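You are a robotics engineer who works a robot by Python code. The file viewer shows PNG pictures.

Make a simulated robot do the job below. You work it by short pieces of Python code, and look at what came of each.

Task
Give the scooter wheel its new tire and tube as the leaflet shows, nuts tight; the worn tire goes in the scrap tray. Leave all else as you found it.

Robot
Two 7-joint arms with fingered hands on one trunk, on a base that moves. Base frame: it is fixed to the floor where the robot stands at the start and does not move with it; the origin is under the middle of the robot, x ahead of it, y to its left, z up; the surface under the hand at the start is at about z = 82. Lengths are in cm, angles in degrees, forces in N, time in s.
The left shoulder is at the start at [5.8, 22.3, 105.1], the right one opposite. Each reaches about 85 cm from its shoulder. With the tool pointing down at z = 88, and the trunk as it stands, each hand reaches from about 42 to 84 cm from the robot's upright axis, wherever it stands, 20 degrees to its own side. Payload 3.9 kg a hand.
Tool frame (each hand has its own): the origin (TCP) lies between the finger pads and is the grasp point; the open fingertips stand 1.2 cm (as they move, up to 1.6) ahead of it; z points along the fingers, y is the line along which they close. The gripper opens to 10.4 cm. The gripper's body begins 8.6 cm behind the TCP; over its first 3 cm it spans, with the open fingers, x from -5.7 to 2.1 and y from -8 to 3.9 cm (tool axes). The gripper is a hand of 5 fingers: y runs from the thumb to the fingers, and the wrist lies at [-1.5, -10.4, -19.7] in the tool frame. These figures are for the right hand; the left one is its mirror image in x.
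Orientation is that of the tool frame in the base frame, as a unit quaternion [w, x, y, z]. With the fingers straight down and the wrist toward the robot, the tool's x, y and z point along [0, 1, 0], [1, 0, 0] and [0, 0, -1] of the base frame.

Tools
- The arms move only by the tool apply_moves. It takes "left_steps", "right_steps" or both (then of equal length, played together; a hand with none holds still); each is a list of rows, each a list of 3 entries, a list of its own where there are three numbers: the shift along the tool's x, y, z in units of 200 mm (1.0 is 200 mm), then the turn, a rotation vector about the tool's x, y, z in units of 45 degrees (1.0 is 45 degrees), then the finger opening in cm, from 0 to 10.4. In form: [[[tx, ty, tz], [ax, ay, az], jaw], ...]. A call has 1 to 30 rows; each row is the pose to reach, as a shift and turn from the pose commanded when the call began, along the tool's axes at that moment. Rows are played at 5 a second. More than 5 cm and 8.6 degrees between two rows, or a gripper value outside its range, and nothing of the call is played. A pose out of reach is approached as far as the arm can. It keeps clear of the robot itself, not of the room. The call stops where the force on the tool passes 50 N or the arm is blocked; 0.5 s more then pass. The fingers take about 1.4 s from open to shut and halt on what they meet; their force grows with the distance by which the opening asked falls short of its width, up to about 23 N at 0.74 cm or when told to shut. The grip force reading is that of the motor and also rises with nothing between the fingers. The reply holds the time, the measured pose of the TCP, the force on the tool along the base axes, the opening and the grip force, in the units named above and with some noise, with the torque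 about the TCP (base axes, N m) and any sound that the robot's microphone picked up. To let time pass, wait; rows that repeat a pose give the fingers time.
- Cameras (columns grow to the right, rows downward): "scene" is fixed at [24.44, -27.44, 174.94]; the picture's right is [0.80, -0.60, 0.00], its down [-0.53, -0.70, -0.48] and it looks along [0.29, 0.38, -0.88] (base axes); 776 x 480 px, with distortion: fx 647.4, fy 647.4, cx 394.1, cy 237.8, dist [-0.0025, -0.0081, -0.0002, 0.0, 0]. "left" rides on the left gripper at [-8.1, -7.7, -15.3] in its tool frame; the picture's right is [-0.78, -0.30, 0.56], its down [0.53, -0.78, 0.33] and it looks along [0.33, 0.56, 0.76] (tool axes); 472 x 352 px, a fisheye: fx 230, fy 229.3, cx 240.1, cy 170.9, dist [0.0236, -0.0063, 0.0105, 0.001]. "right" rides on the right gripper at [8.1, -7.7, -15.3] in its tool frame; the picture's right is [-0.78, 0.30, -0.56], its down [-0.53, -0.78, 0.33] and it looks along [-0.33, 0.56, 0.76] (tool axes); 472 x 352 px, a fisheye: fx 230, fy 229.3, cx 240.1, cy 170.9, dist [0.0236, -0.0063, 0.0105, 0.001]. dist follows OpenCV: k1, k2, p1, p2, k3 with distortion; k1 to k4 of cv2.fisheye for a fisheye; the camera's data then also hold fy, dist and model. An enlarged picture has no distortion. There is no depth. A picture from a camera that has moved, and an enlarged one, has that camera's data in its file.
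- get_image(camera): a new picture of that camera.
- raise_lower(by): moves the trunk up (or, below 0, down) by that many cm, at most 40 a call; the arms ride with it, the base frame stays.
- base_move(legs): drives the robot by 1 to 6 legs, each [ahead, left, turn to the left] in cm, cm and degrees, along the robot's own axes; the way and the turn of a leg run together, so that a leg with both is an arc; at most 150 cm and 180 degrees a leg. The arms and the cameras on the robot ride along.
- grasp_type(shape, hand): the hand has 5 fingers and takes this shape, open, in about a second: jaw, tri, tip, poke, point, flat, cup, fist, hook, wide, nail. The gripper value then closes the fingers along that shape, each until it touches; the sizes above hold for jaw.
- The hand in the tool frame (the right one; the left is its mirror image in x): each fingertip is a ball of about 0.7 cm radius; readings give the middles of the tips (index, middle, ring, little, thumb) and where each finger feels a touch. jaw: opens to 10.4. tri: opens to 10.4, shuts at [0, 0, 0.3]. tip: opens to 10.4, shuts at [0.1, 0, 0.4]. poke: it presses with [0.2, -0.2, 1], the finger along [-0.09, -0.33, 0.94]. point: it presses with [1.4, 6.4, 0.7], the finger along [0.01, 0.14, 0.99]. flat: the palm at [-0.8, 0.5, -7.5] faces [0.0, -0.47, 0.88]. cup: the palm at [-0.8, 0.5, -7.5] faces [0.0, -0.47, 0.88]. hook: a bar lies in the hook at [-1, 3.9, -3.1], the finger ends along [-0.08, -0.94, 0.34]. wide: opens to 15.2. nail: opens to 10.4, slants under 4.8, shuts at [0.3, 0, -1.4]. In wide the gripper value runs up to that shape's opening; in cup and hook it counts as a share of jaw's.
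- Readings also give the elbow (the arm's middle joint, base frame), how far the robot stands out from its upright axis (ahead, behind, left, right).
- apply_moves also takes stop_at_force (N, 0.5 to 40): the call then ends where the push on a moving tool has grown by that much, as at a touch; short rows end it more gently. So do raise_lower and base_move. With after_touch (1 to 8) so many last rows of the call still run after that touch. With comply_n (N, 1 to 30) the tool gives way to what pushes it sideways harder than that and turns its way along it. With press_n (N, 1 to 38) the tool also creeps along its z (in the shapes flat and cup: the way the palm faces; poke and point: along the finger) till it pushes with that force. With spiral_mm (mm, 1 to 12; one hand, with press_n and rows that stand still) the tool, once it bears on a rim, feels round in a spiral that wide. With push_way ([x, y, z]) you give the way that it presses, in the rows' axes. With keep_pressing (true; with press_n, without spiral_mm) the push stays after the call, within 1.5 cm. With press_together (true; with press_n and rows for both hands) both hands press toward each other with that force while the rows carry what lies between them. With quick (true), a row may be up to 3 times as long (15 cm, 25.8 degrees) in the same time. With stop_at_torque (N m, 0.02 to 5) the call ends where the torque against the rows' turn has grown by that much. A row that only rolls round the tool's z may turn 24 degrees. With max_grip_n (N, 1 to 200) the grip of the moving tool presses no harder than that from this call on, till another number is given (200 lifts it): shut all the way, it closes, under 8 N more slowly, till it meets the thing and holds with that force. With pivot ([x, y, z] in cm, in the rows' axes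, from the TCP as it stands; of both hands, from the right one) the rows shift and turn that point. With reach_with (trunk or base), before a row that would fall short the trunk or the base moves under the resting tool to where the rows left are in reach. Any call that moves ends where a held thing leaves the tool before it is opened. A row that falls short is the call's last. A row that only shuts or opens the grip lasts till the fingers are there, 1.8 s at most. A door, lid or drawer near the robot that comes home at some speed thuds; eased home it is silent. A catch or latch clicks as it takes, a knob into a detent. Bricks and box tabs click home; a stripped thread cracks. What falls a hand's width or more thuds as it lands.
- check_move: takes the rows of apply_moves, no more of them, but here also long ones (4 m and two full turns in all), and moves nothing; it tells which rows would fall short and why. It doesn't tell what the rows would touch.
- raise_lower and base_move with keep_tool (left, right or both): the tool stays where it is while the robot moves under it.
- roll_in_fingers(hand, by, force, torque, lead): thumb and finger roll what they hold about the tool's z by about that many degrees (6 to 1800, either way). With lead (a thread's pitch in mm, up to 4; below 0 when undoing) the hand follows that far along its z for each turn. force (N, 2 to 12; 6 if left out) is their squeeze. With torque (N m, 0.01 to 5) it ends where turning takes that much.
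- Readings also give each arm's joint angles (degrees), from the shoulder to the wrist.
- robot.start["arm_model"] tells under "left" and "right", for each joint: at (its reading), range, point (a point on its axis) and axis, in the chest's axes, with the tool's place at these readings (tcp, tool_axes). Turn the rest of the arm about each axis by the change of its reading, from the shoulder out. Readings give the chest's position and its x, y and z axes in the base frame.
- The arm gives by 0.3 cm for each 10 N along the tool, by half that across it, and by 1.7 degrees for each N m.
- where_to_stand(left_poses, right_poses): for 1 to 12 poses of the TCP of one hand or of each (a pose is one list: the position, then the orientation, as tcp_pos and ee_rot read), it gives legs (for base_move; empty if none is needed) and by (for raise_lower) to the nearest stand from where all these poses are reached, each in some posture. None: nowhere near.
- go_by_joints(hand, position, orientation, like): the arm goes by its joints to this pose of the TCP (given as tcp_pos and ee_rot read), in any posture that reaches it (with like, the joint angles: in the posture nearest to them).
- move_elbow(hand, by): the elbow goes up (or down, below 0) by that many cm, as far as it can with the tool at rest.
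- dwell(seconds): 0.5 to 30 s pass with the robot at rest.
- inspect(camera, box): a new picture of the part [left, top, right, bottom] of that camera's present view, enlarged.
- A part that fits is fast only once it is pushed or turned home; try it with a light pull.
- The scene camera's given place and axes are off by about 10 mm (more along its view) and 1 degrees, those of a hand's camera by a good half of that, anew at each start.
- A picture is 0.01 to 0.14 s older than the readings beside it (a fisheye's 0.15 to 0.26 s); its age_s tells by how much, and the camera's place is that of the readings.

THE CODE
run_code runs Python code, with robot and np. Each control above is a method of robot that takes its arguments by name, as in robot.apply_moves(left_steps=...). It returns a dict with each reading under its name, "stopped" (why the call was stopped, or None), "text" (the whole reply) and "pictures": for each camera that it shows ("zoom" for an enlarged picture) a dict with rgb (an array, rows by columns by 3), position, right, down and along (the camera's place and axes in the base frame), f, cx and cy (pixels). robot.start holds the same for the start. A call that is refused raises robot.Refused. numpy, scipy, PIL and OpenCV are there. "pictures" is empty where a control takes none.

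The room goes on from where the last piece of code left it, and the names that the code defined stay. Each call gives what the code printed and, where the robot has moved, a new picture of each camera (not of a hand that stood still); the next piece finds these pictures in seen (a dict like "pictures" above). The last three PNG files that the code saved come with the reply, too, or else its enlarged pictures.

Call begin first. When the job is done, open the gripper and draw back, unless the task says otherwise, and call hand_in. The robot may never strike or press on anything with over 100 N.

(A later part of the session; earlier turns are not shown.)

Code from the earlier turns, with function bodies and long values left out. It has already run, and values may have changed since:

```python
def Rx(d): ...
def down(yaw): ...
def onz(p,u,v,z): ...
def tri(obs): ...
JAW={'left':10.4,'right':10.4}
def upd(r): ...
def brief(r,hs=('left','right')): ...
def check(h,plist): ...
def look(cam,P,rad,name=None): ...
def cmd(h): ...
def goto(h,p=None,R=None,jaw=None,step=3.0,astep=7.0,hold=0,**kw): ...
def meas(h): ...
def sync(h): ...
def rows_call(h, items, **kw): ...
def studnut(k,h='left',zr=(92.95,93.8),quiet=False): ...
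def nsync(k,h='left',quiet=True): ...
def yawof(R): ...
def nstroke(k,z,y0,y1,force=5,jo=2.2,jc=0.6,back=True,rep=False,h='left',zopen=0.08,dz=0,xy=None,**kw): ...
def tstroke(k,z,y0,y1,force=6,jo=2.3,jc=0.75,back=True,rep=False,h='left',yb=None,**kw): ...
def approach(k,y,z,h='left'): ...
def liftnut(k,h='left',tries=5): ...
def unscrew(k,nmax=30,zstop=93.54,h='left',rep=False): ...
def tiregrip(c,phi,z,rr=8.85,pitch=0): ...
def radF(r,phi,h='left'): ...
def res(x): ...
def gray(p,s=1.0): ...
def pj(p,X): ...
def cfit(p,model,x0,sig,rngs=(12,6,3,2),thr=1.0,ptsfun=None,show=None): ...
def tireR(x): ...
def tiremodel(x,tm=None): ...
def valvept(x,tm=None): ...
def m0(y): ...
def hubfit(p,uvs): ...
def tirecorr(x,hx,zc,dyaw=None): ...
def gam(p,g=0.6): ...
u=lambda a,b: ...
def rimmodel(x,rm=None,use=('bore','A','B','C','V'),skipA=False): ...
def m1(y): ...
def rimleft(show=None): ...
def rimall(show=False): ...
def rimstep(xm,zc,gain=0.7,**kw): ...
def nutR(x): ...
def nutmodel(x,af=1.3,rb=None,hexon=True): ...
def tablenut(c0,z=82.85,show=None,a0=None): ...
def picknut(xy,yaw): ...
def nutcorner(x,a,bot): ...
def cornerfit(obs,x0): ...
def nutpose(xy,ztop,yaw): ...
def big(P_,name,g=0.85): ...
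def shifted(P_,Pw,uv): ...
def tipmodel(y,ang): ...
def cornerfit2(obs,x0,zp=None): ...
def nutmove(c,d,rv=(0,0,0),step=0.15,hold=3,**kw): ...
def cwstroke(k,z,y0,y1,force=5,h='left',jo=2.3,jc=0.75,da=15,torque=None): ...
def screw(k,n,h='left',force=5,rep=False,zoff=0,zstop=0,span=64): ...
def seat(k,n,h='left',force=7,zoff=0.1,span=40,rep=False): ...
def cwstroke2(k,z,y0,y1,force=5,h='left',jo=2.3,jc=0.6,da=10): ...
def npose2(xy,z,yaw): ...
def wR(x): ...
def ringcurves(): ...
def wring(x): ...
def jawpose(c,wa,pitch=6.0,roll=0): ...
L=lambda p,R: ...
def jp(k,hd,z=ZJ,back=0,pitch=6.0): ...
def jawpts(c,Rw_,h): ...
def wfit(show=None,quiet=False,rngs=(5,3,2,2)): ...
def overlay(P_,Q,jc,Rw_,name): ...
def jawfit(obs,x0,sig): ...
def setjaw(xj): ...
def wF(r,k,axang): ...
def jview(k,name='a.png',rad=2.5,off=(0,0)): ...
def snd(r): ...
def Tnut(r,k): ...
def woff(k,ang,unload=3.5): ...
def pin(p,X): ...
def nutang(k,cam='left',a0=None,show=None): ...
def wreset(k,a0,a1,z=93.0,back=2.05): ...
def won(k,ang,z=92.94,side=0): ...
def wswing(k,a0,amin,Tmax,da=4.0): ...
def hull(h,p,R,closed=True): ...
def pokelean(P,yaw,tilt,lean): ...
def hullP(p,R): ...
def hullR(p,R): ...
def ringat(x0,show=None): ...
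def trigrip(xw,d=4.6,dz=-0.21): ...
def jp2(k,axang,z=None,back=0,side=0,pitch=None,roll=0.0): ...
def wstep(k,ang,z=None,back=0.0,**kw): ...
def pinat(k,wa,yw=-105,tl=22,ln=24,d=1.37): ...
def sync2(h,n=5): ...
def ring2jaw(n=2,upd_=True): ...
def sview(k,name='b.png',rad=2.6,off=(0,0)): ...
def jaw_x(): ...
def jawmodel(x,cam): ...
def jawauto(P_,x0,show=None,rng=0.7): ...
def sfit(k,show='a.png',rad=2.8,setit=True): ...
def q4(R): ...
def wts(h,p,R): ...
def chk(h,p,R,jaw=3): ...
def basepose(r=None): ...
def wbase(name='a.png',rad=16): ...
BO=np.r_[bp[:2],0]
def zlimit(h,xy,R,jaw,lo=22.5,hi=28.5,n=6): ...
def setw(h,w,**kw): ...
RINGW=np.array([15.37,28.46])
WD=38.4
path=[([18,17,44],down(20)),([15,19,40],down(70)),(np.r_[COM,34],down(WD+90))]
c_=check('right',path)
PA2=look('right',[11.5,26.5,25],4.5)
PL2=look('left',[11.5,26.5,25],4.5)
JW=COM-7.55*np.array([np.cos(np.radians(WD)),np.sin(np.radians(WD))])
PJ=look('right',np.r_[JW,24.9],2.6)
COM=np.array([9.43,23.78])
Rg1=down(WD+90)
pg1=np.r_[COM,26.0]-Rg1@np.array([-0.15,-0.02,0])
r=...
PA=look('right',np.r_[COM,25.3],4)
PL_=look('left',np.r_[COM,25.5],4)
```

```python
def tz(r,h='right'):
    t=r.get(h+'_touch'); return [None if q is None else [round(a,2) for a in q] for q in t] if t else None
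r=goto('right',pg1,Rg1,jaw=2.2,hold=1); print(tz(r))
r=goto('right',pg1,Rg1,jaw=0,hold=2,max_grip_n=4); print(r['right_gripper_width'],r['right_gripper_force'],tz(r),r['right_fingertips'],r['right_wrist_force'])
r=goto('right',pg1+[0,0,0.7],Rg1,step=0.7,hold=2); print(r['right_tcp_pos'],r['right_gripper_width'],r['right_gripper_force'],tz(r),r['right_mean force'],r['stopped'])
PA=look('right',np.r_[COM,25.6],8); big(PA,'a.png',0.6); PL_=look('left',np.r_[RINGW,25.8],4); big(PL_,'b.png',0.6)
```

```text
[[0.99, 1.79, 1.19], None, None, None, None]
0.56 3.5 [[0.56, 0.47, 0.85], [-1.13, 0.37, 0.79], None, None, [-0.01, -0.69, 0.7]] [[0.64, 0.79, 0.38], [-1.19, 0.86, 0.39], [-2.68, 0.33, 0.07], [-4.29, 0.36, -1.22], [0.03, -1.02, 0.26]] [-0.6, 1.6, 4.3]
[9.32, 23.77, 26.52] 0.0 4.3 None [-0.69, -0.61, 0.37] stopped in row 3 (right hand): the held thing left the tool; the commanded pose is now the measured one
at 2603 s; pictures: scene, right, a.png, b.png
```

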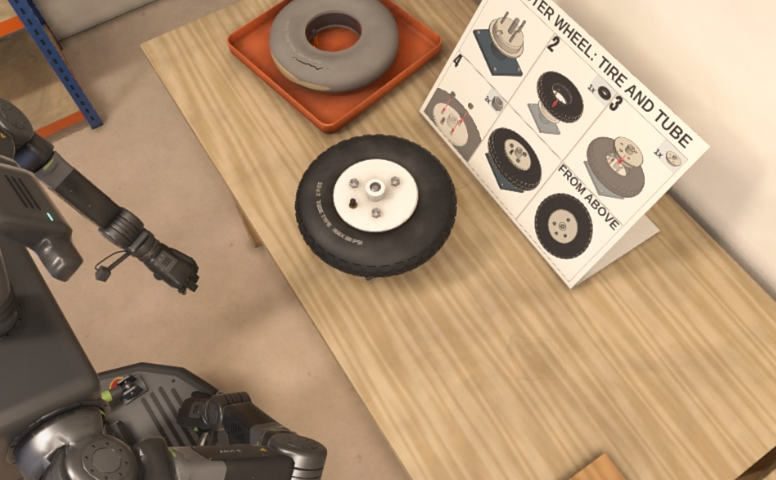

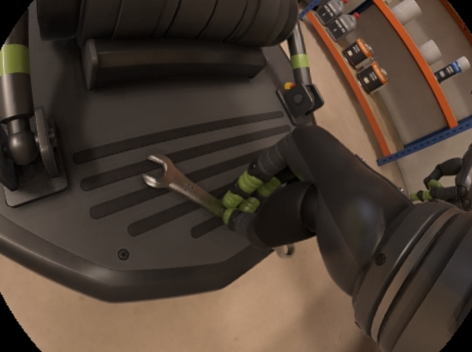

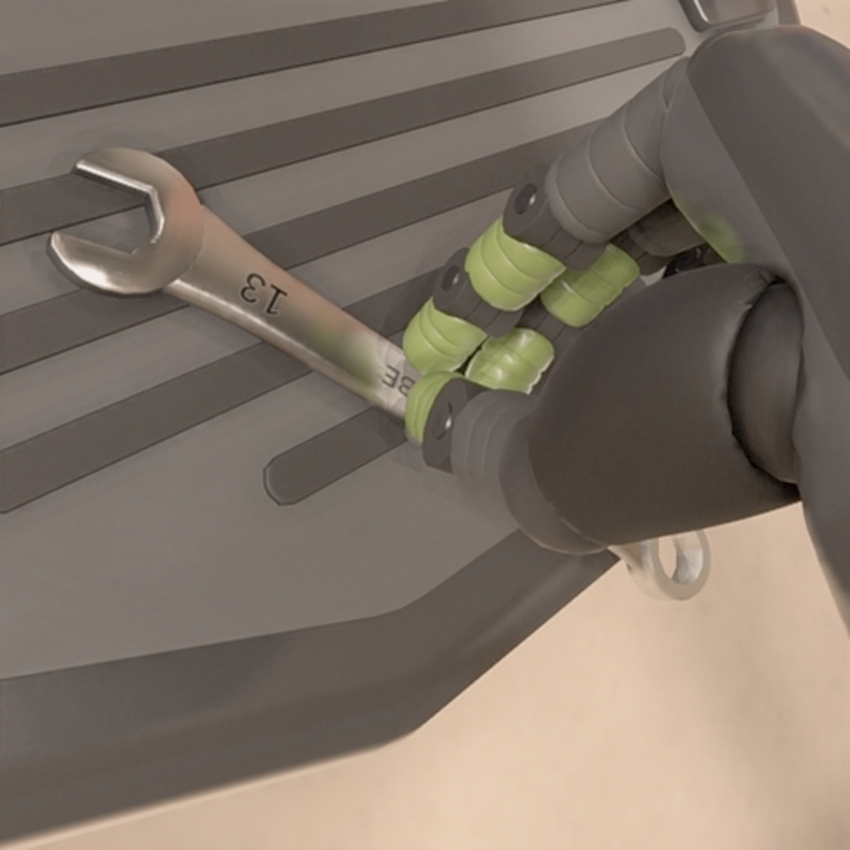

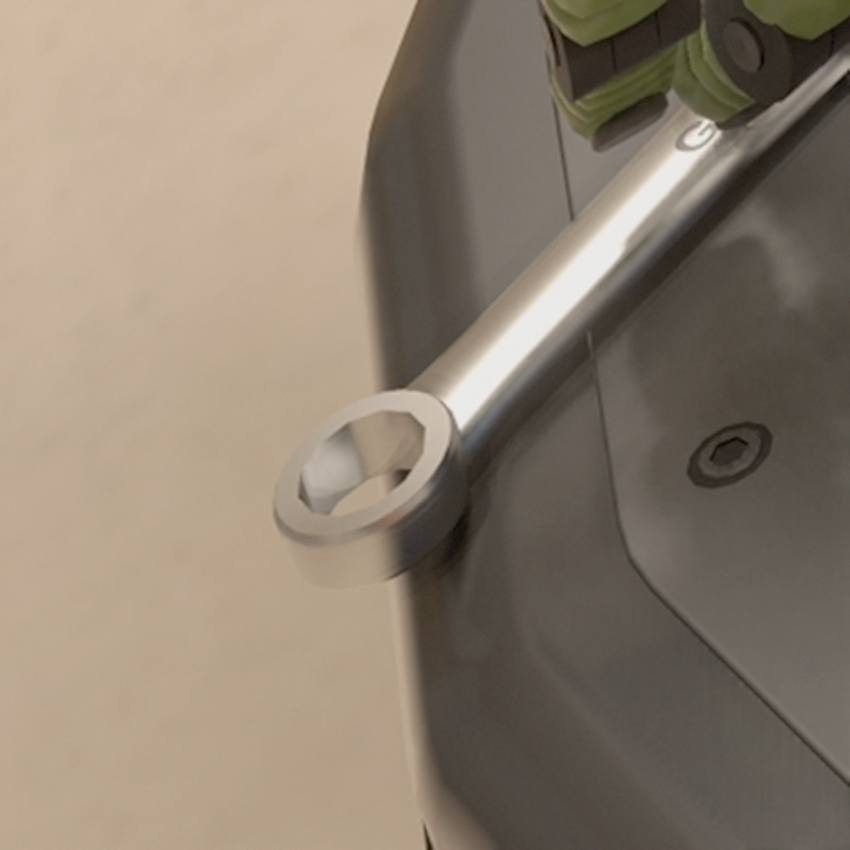

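```python
sync2('right'); p,R=cmd('right')
r=goto('right',p+[1,0,7],R,hold=1)
r=upd(robot.grasp_type(shape='poke',hand='right')); JAW['right']=0; sync2('right')
r=setw('right',0,max_grip_n=10); print(r['right_fingertips'])
PKR=np.array([0.2,0.08,0.30])
def pokeR(P,yaw,tilt=20):
    R=down(yaw)@Rx(-tilt); return np.array(P)-R@PKR,R
print(pokeR([0,0,0],70)[1]@np.array([-0.09,-0.33,0.94]))
ends=[np.r_[RINGW,26.1],np.r_[BO[:2]+[28,0],25.8],np.r_[BO[:2]+[31,-9.5],25.7]]
for yw in (40,70,100):
    print(yw,[chk('right',*pokeR(e_,yw),0) for e_ in ends])
r=goto('right',*pokeR(np.r_[RINGW,28.0],70),step=1.5,hold=2,stop_at_force=4); brief(r,('right',)); sync2('right')
PA=look('right',np.r_[RINGW,26.3],3); big(PA,'a.png',0.6); PL_=look('left',np.r_[RINGW,26.5],3); big(PL_,'b.png',0.6)
```

```text
[[0.19, -0.03, 0.3], [-0.92, -0.49, -4.63], [-2.44, -0.75, -5.51], [-3.65, -0.79, -6.16], [0.65, -0.27, -4.11]]
[ 0.088 -0.02  -0.996]
40 ['OK', 'OK', 'OK']
70 ['OK', 'OK', 'OK']
100 ['OK', 'OK', 'OK']
right pos [15.64 28.37 28.25] z [ 0.113  0.324 -0.939] yaw 70.0 F [0.5, 0.0, -0.5] T [0.0, -0.01, 0.01] w 0.0 gf 0.1 J [25.6, 27.7, -78.6, 80.0, 45.7, 3.4, -32.0]
t 2610.5 stopped None []
at 2611 s; pictures: scene, right, a.png, b.png
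```

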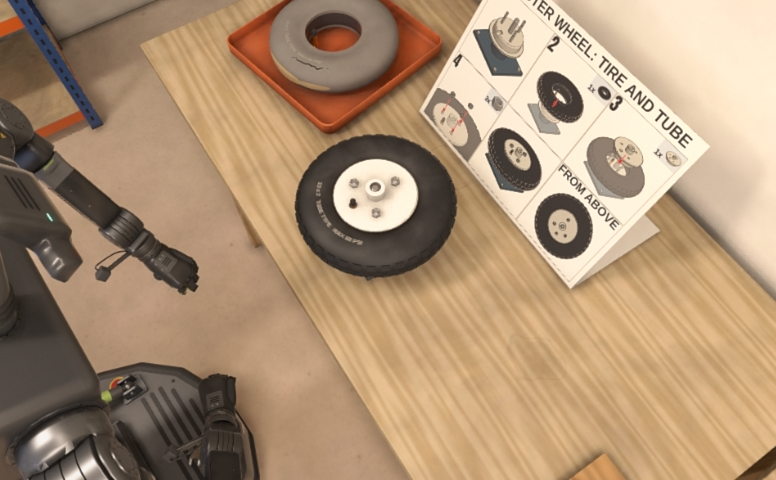

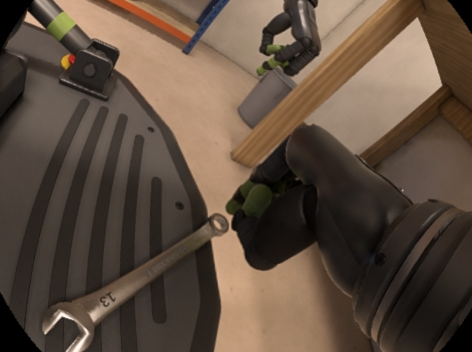

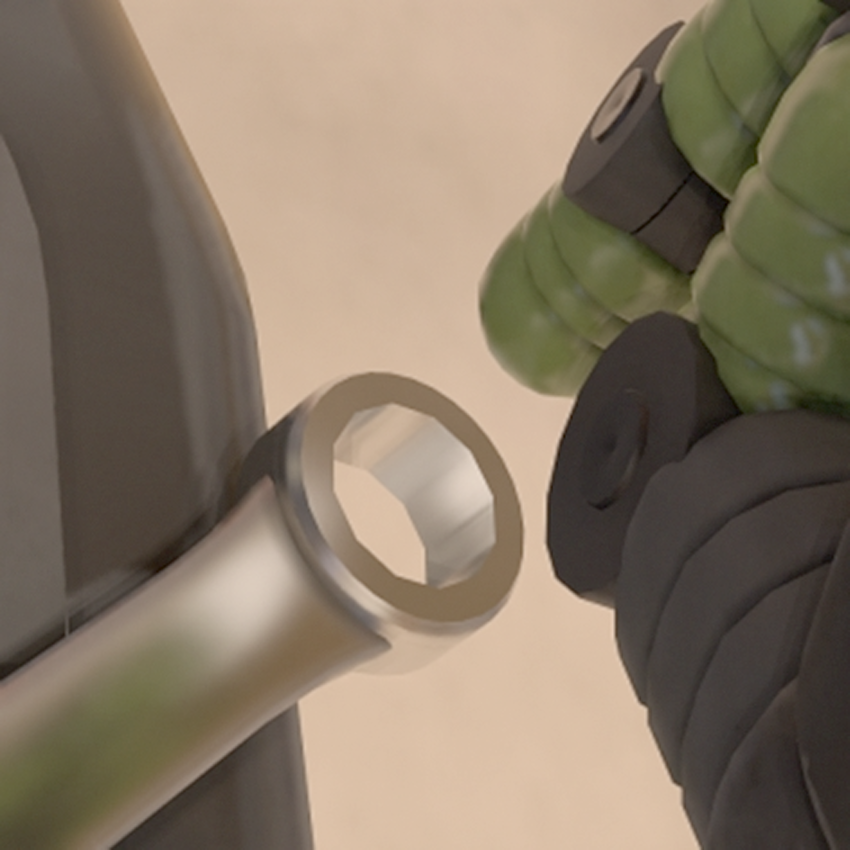

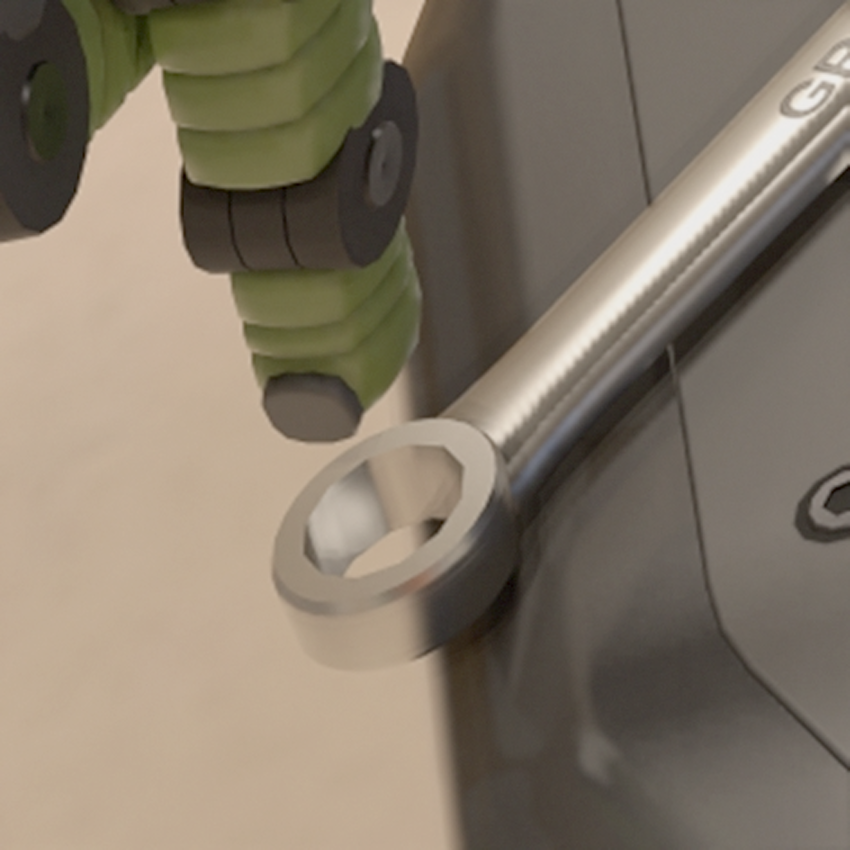

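```python
xr_=ringat(np.r_[RINGW,25.3,0,0.5,218.4],'a.png')
print('ring top tri',tri([(PA,*u(413,495)),(PL_,*u(385,511))]), 'tip tri',tri([(PA,*u(548,318)),(PL_,*u(325,360))]))
pm,Rm=meas('right'); print('tip',pm+Rm@PKR)
for z in (25.5,25.68,25.85): print(z,onz(PA,*u(413,495),z))
PJ=look('right',np.r_[JW,25.1],2.6)
xj_=jawauto(PJ,np.r_[JW,25.08,0,0.5,218.4],'b.png'); print(np.linalg.norm(xj_[:2]-xr_[:2]))
```

```text
ring [ 15.49  28.02  25.39  -0.04   0.76 217.55] e 0.04 35
ring top tri (array([15.647, 28.114, 25.657]), [0.03, 0.03]) tip tri (array([15.573, 28.474, 27.672]), [0.13, 0.13])
tip [15.505 28.58  27.959]
25.5 [15.74  28.215 25.5  ]
25.68 [15.592 28.098 25.68 ]
25.85 [15.451 27.988 25.85 ]
jaw [  3.69  18.87  25.08   0.     0.5  218.15] change [ 0.12 -0.24 -0.25] e 0.55 65 68 score 190
14.924680576704933
at 2611 s; pictures: a.png, b.png
```

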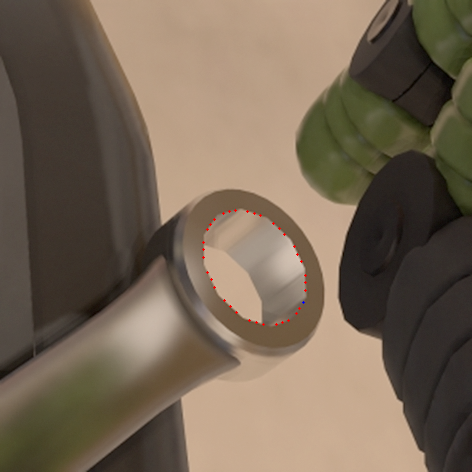

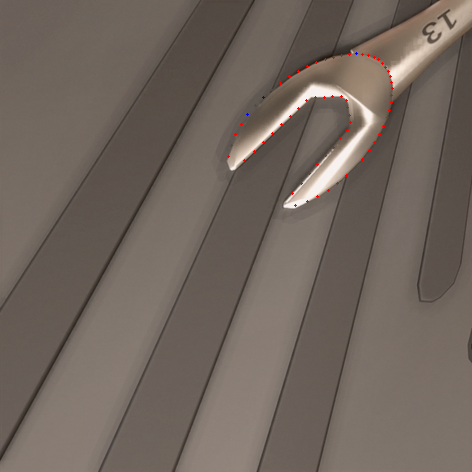

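```python
RINGW=np.array([15.6,28.1])
r=goto('right',*pokeR(np.r_[RINGW,26.8],70),step=0.5,hold=2); 
pm,Rm=meas('right'); print('tip',pm+Rm@PKR)
r=goto('right',*pokeR(np.r_[RINGW,26.08],70),step=0.12,hold=3,stop_at_force=2); print(r['right_mean force'] if 'right_mean force' in r else r['right_wrist_force'],tz(r),r['stopped'])
pm,Rm=meas('right'); print('tip',pm+Rm@PKR)
PA=look('right',np.r_[RINGW,25.8],2.5); big(PA,'a.png',0.6); PL_=look('left',np.r_[RINGW,26],3); big(PL_,'b.png',0.6)
```

```text
tip [15.674 28.04  26.748]
[-0.21, -0.3, 0.14] None None
tip [15.591 28.013 26.045]
at 2614 s; pictures: scene, right, a.png, b.png
```

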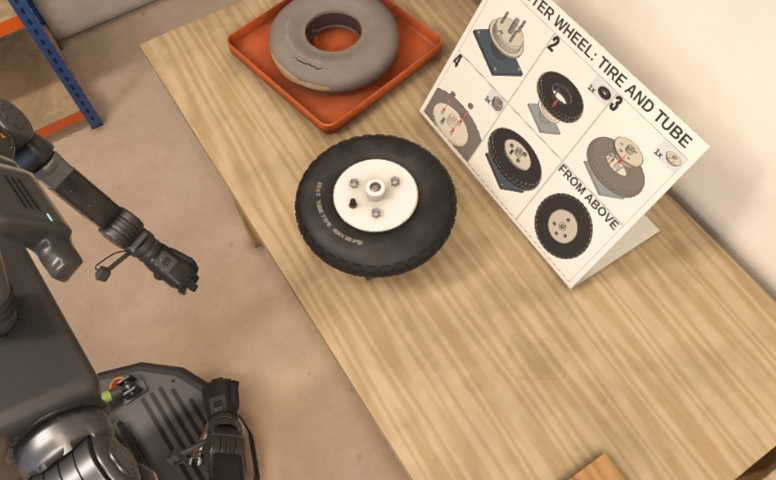

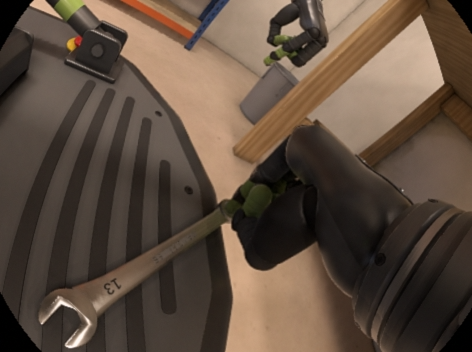

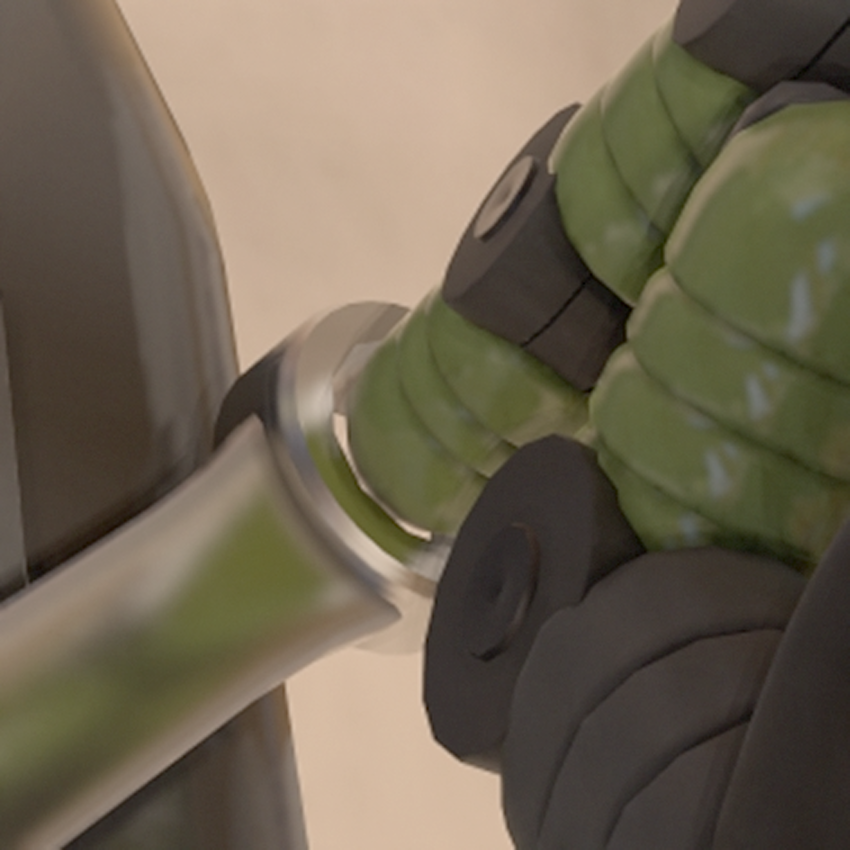

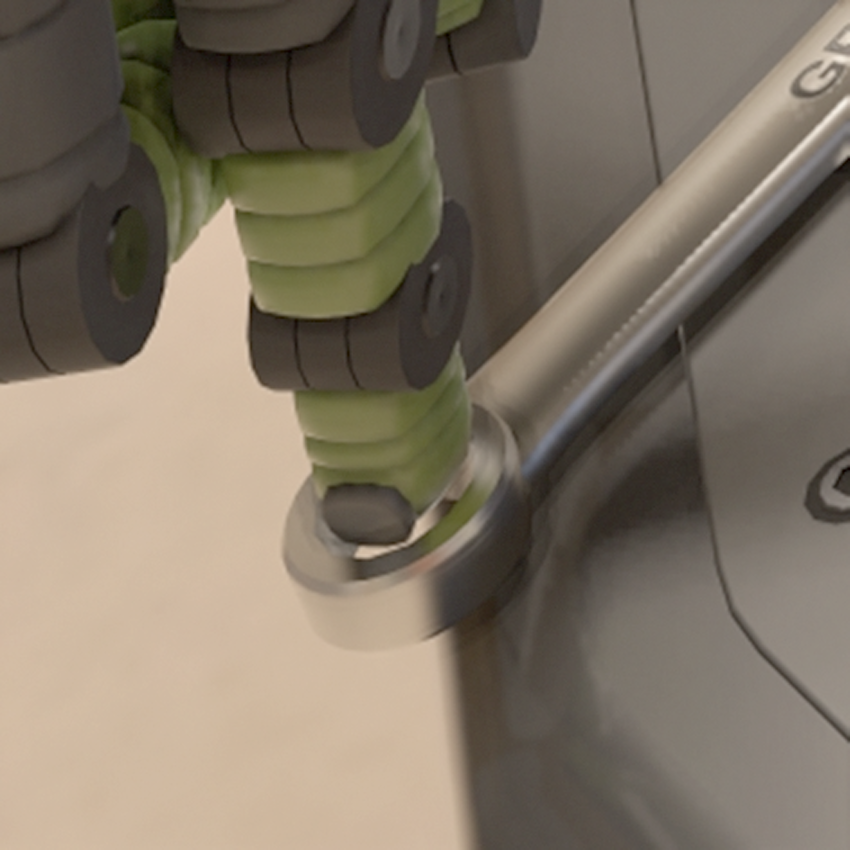

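```python
JW=np.array([3.69,18.87]); TH=np.degrees(np.arctan2(*(RINGW-JW)[::-1])); LW=np.linalg.norm(RINGW-JW)
def ringpt(th,ext=0): return JW+(LW+ext)*np.array([np.cos(np.radians(th)),np.sin(np.radians(th))])
def zfor(xy):
    rr_=np.linalg.norm(xy-BO[:2]); return np.interp(rr_,[26.9,27.3,27.9],[26.07,25.97,25.75])
def drag(ths,exts):
    it=[]
    for th,ex in zip(ths,exts):
        q=ringpt(th,ex); it.append((*pokeR(np.r_[q,zfor(q)],70),0))
    it+=[it[-1]]*2
    r=rows_call('right',it,stop_at_force=3); print(q,'r %.2f'%np.linalg.norm(q-BO[:2]),r.get('right_mean force'),tz(r),r['stopped']); return q
q=drag(np.linspace(TH,TH-15,16)[1:],np.linspace(0,0.2,15))
PA=look('right',np.r_[q,25.8],2.5); big(PA,'a.png',0.6); PL_=look('left',np.r_[q,26],3); big(PL_,'b.png',0.6)
```

```text
[17.767 24.78 ] r 27.76 [0.34, 1.06, 1.37] [[0.27, -0.29, 0.7], None, None, None, None] None
at 2617 s; pictures: scene, right, a.png, b.png
```

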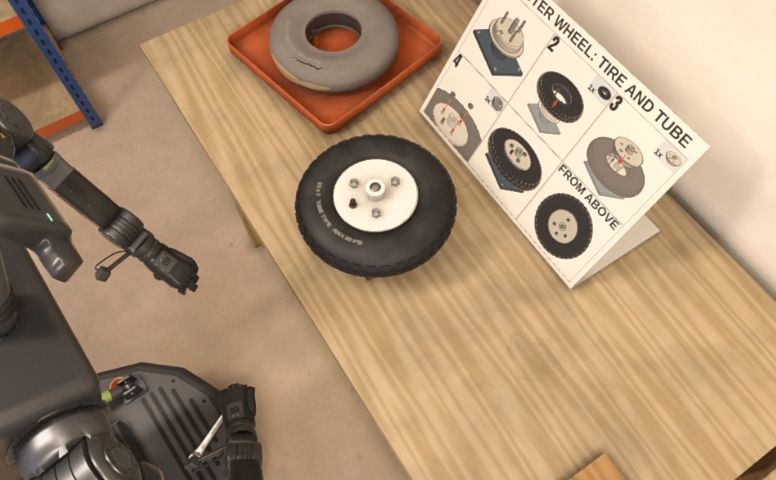

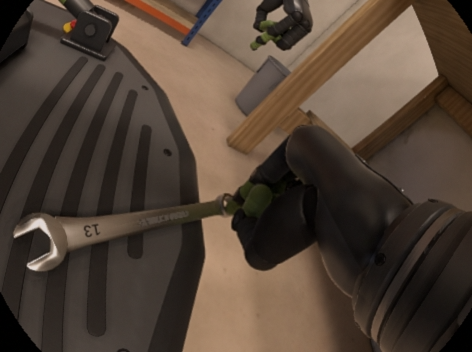

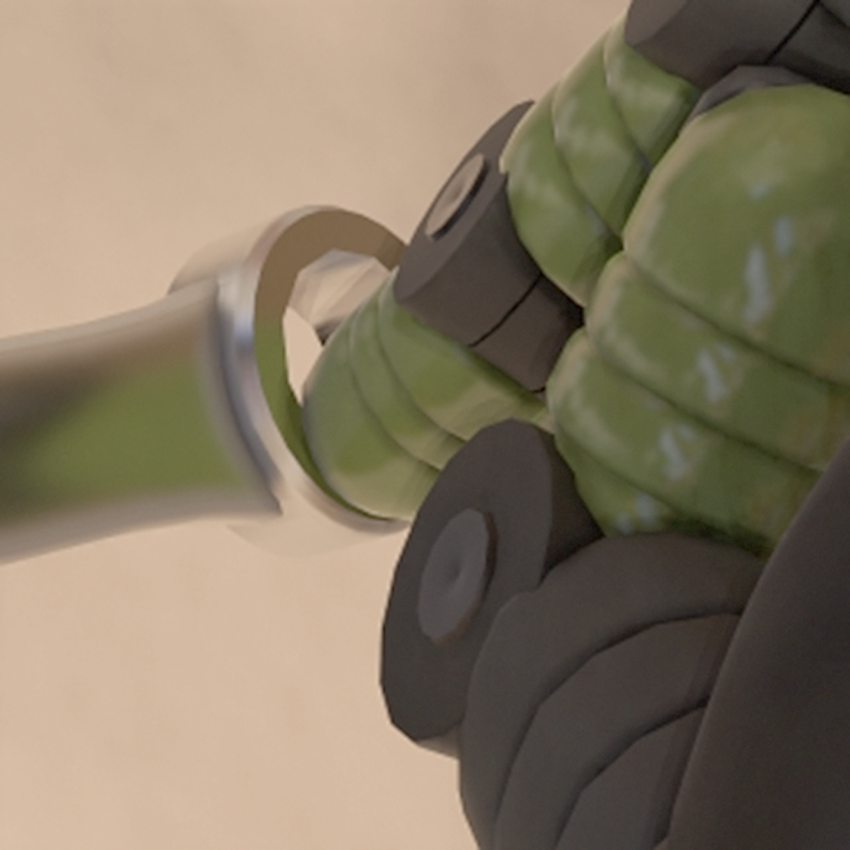

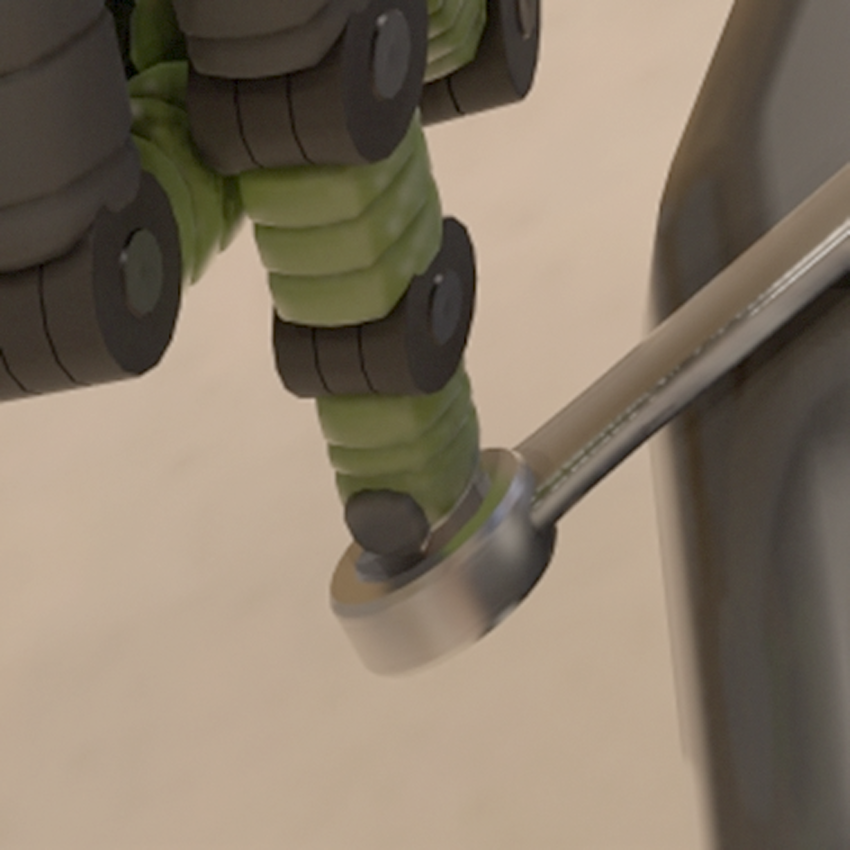

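```python
THc=TH-15
q=drag(np.linspace(THc,THc+1.5,5)[1:],[0.2]*4); THc+=1.5
PA=look('right',np.r_[q,25.8],2.5); big(PA,'a.png',0.6); PL_=look('left',np.r_[q,26],3); big(PL_,'b.png',0.6)
PJ=look('right',np.r_[JW,25.1],3.0)
xj_=jawauto(PJ,np.r_[JW,25.08,0,0,180+THc],'c.png',rng=1.2); print(np.linalg.norm(xj_[:2]-q))
```

```text
[17.608 25.147] r 27.59 [0.29, 0.25, 0.58] [[0.25, -0.5, 0.71], None, None, None, None] None
jaw [  3.74  19.17  25.08   0.     0.   203.79] change [ 0.05  0.3  -0.49] e 0.58 73 95 score 250
15.106970649790776
at 2619 s; pictures: scene, right, a.png, b.png, c.png
```

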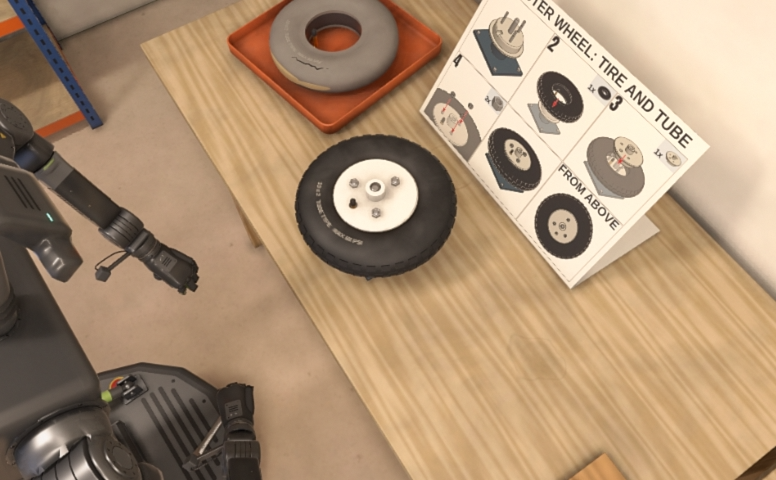

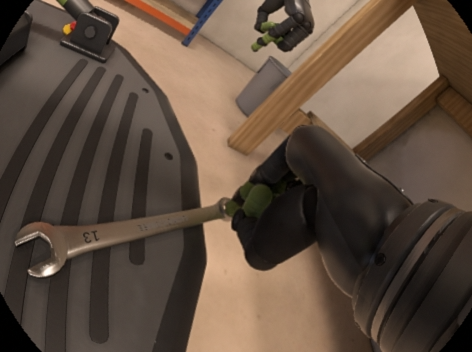

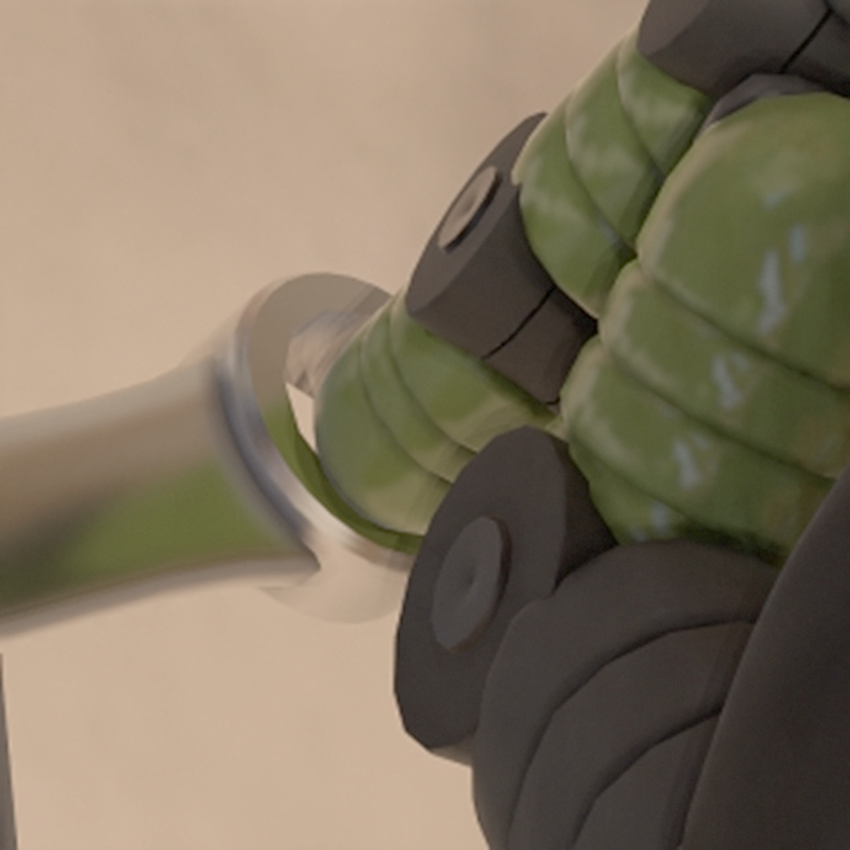

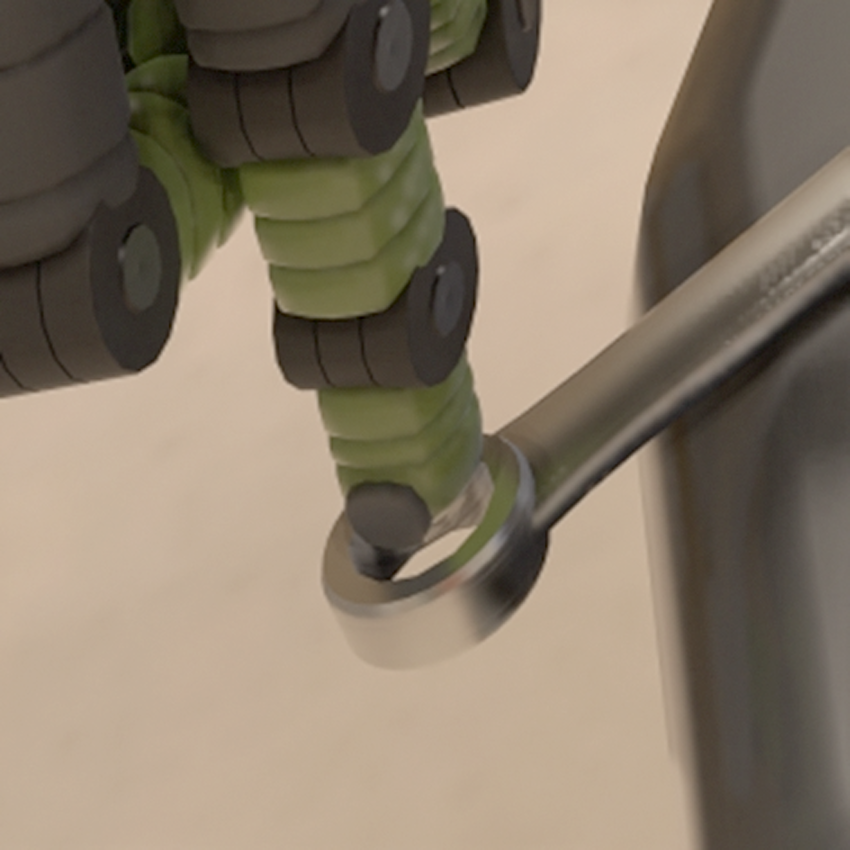

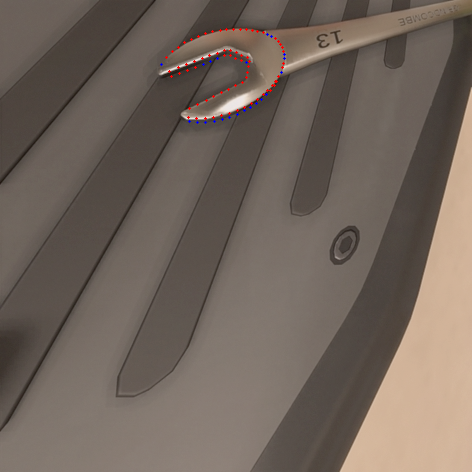

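```python
def dragto(q1,z1,step=0.2):
    r=goto('right',*pokeR(np.r_[q1,z1],70),step=step,hold=2,stop_at_force=3); print(np.round(q1,2),'r %.2f'%np.linalg.norm(q1-BO[:2]),r.get('right_mean force'),tz(r),r['stopped']); return r
dirv=lambda a:np.array([np.cos(np.radians(a)),np.sin(np.radians(a))])
q=q+np.array([-0.05,0.12]); dragto(q,25.8)
q=q+0.6*dirv(23.8); dragto(q,25.7)
q=q+0.6*dirv(23.8); dragto(q,25.55)
PL_=look('left',np.r_[q,26],3); big(PL_,'a.png',0.6)
for i in range(2):
    q=q+1.0*dirv(20-90-4*i); dragto(q,25.55)
PA=look('right',np.r_[q,25.5],2.5); big(PA,'c.png',0.6); PL_=look('left',np.r_[q,26],3); big(PL_,'b.png',0.6)
```

```text
[17.56 25.27] r 27.54 [-0.08, -0.07, 0.68] [[0.28, -0.53, 0.71], None, None, None, None] None
[18.11 25.51] r 28.08 [-0.51, 0.13, 0.2] [[-0.25, 0.3, 0.84], None, None, None, None] None
[18.66 25.75] r 28.63 [-0.81, 0.09, 0.44] [[-0.07, 0.14, 0.65], None, None, None, None] None
[19.   24.81] r 28.99 [0.03, 0.26, 0.08] [[0.42, 0.02, 0.53], None, None, None, None] None
[19.27 23.85] r 29.32 [-0.42, -0.18, 0.18] [[-0.26, 0.09, 0.64], None, None, None, None] None
at 2627 s; pictures: scene, right, a.png, c.png, b.png
```

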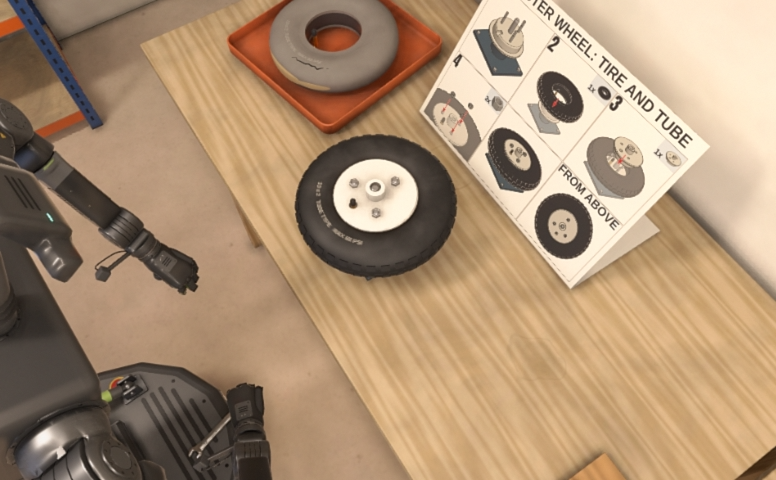

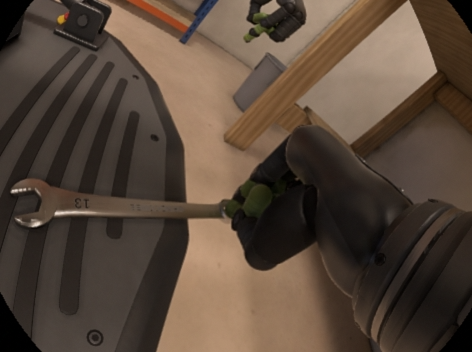

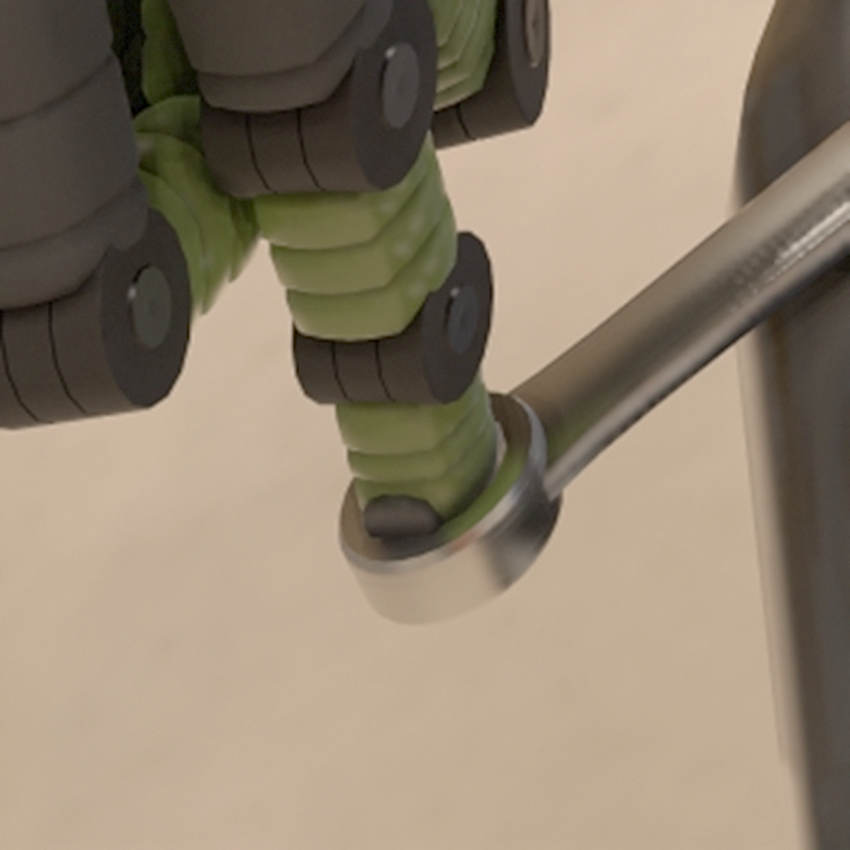

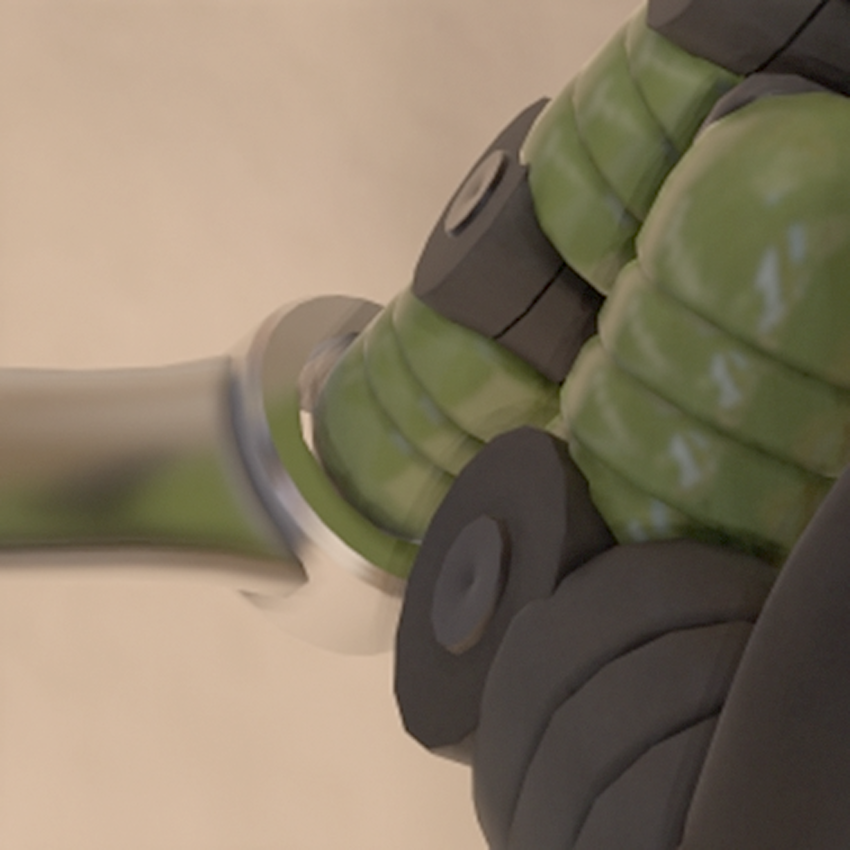

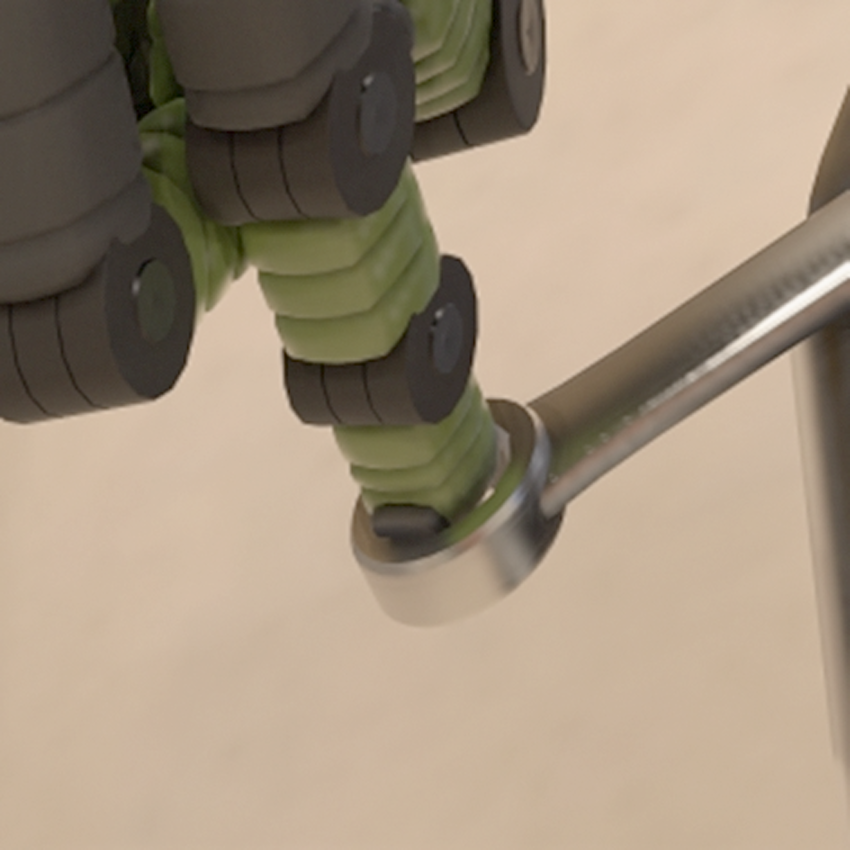

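```python
def wstate(q,jw,show=None,rng=1.5):
    th=np.degrees(np.arctan2(*(q-jw)[::-1])); jw=q-15.05*dirv(th)
    PJ=look('right',np.r_[jw,25.1],3.4)
    x=jawauto(PJ,np.r_[jw,25.08,0,0,180+th],show,rng=rng); jw=x[:2]; th=np.degrees(np.arctan2(*(q-jw)[::-1]))
    com=jw+7.55*dirv(th); c=com-BO[:2]
    print('len %.2f dir %.1f COM r %.2f az %.1f'%(np.linalg.norm(q-jw),th,np.linalg.norm(c),np.degrees(np.arctan2(c[1],c[0])))); return jw,th
JW,TH=wstate(q,JW+[1,0.5])
for az in (-8,-12):
    q=BO[:2]+29.6*dirv(az); r=dragto(q,25.55); JW,TH=wstate(q,JW,'c.png')
    if r['stopped']: break
PL_=look('left',np.r_[q,26],3); big(PL_,'b.png',0.6)
```

```text
jaw [  4.36  20.22  25.08   0.     0.   193.69] change [-0.53  0.79 -3.38] e 0.53 77 97 score 250
len 15.35 dir 13.7 COM r 22.03 az -10.5
[19.34 21.89] r 29.60 [-0.15, 0.27, 0.47] [[0.48, -0.21, 0.51], None, None, None, None] None
jaw [  4.27  21.64  25.08   0.     0.   181.01] change [-0.11  1.41 -5.34] e 0.55 77 99 score 250
len 15.07 dir 1.0 COM r 22.20 az -11.0
[18.98 19.86] r 29.60 [0.1, -0.23, 0.46] [[0.2, -0.09, 0.51], None, None, None, None] None
jaw [  4.17  22.66  25.08   0.     0.   172.43] change [ 0.13  1.   -0.67] e 0.84 68 101 score 265
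len 15.07 dir -10.7 COM r 22.08 az -12.4
at 2633 s; pictures: scene, right, c.png, b.png
```

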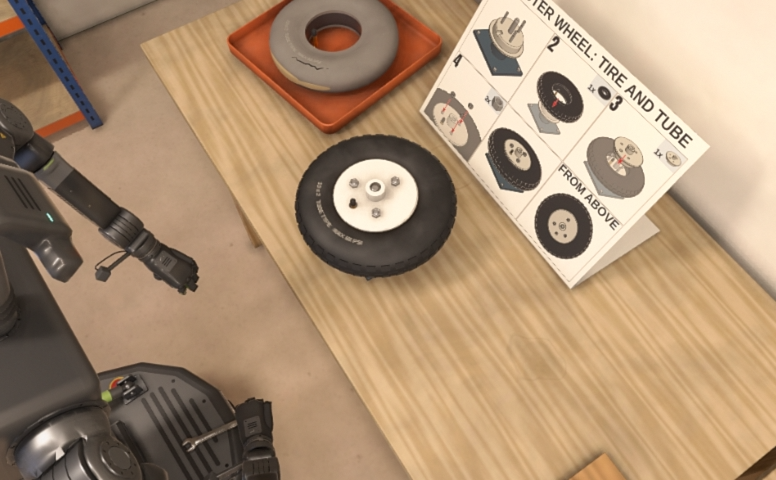

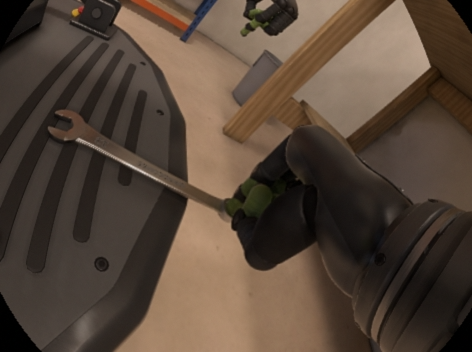

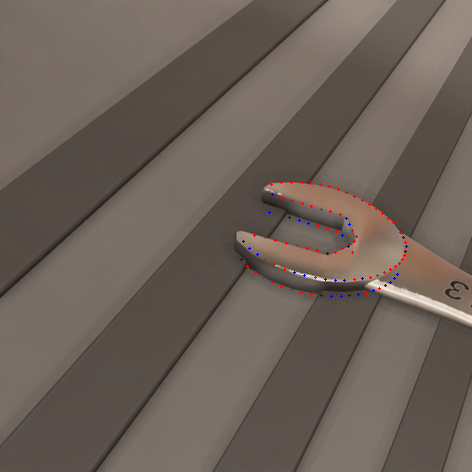

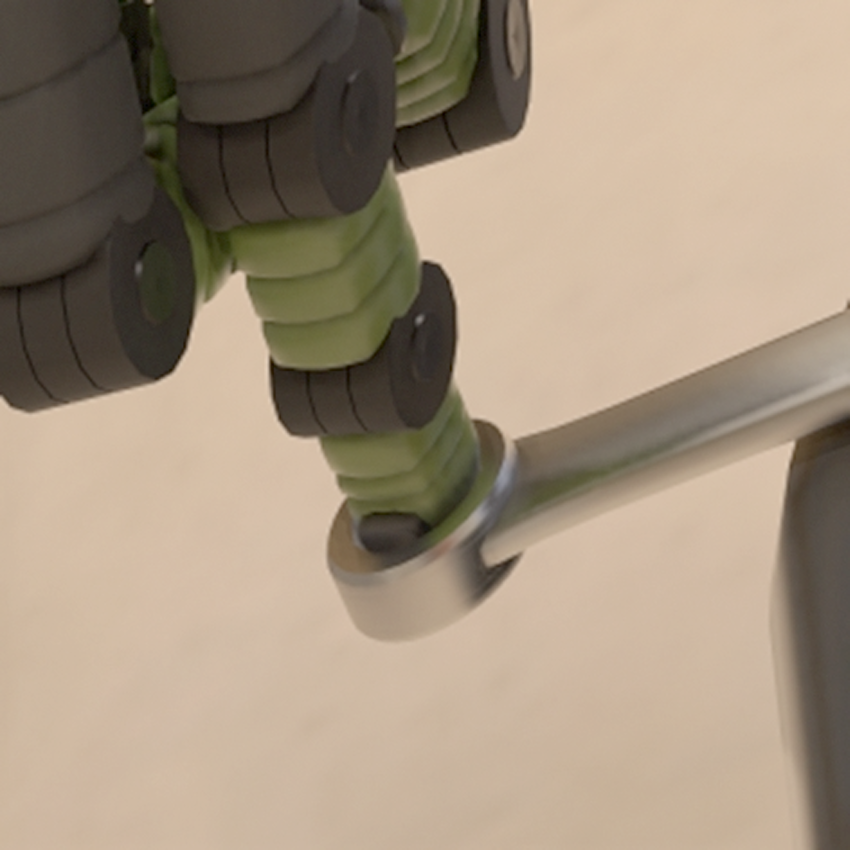

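```python
q=q+np.array([0.0,0.08]); dragto(q,25.6)
E0=look('left',np.r_[(q+JW)/2,25.3],10); 
dragto(q,25.15,step=0.08)
E1=look('left',np.r_[(q+JW)/2,25.3],10)
big(E0,'a.png',0.6); big(E1,'b.png',0.6)
dragto(q,25.6,step=0.08)
print(E0['position'],E1['position'])
```

```text
[18.98 19.94] r 29.58 [0.29, -0.04, 0.18] [[0.42, -0.34, 0.42], None, None, None, None] None
[18.98 19.94] r 29.58 [-0.32, -0.2, 0.81] [[0.34, 0.0, 0.52], None, None, None, None] None
[18.98 19.94] r 29.58 [-0.38, -0.05, -0.02] [[0.11, 0.09, 0.53], None, None, None, None] None
[11.486 55.752 49.265] [11.486 55.752 49.265]
at 2638 s; pictures: scene, a.png, b.png
```

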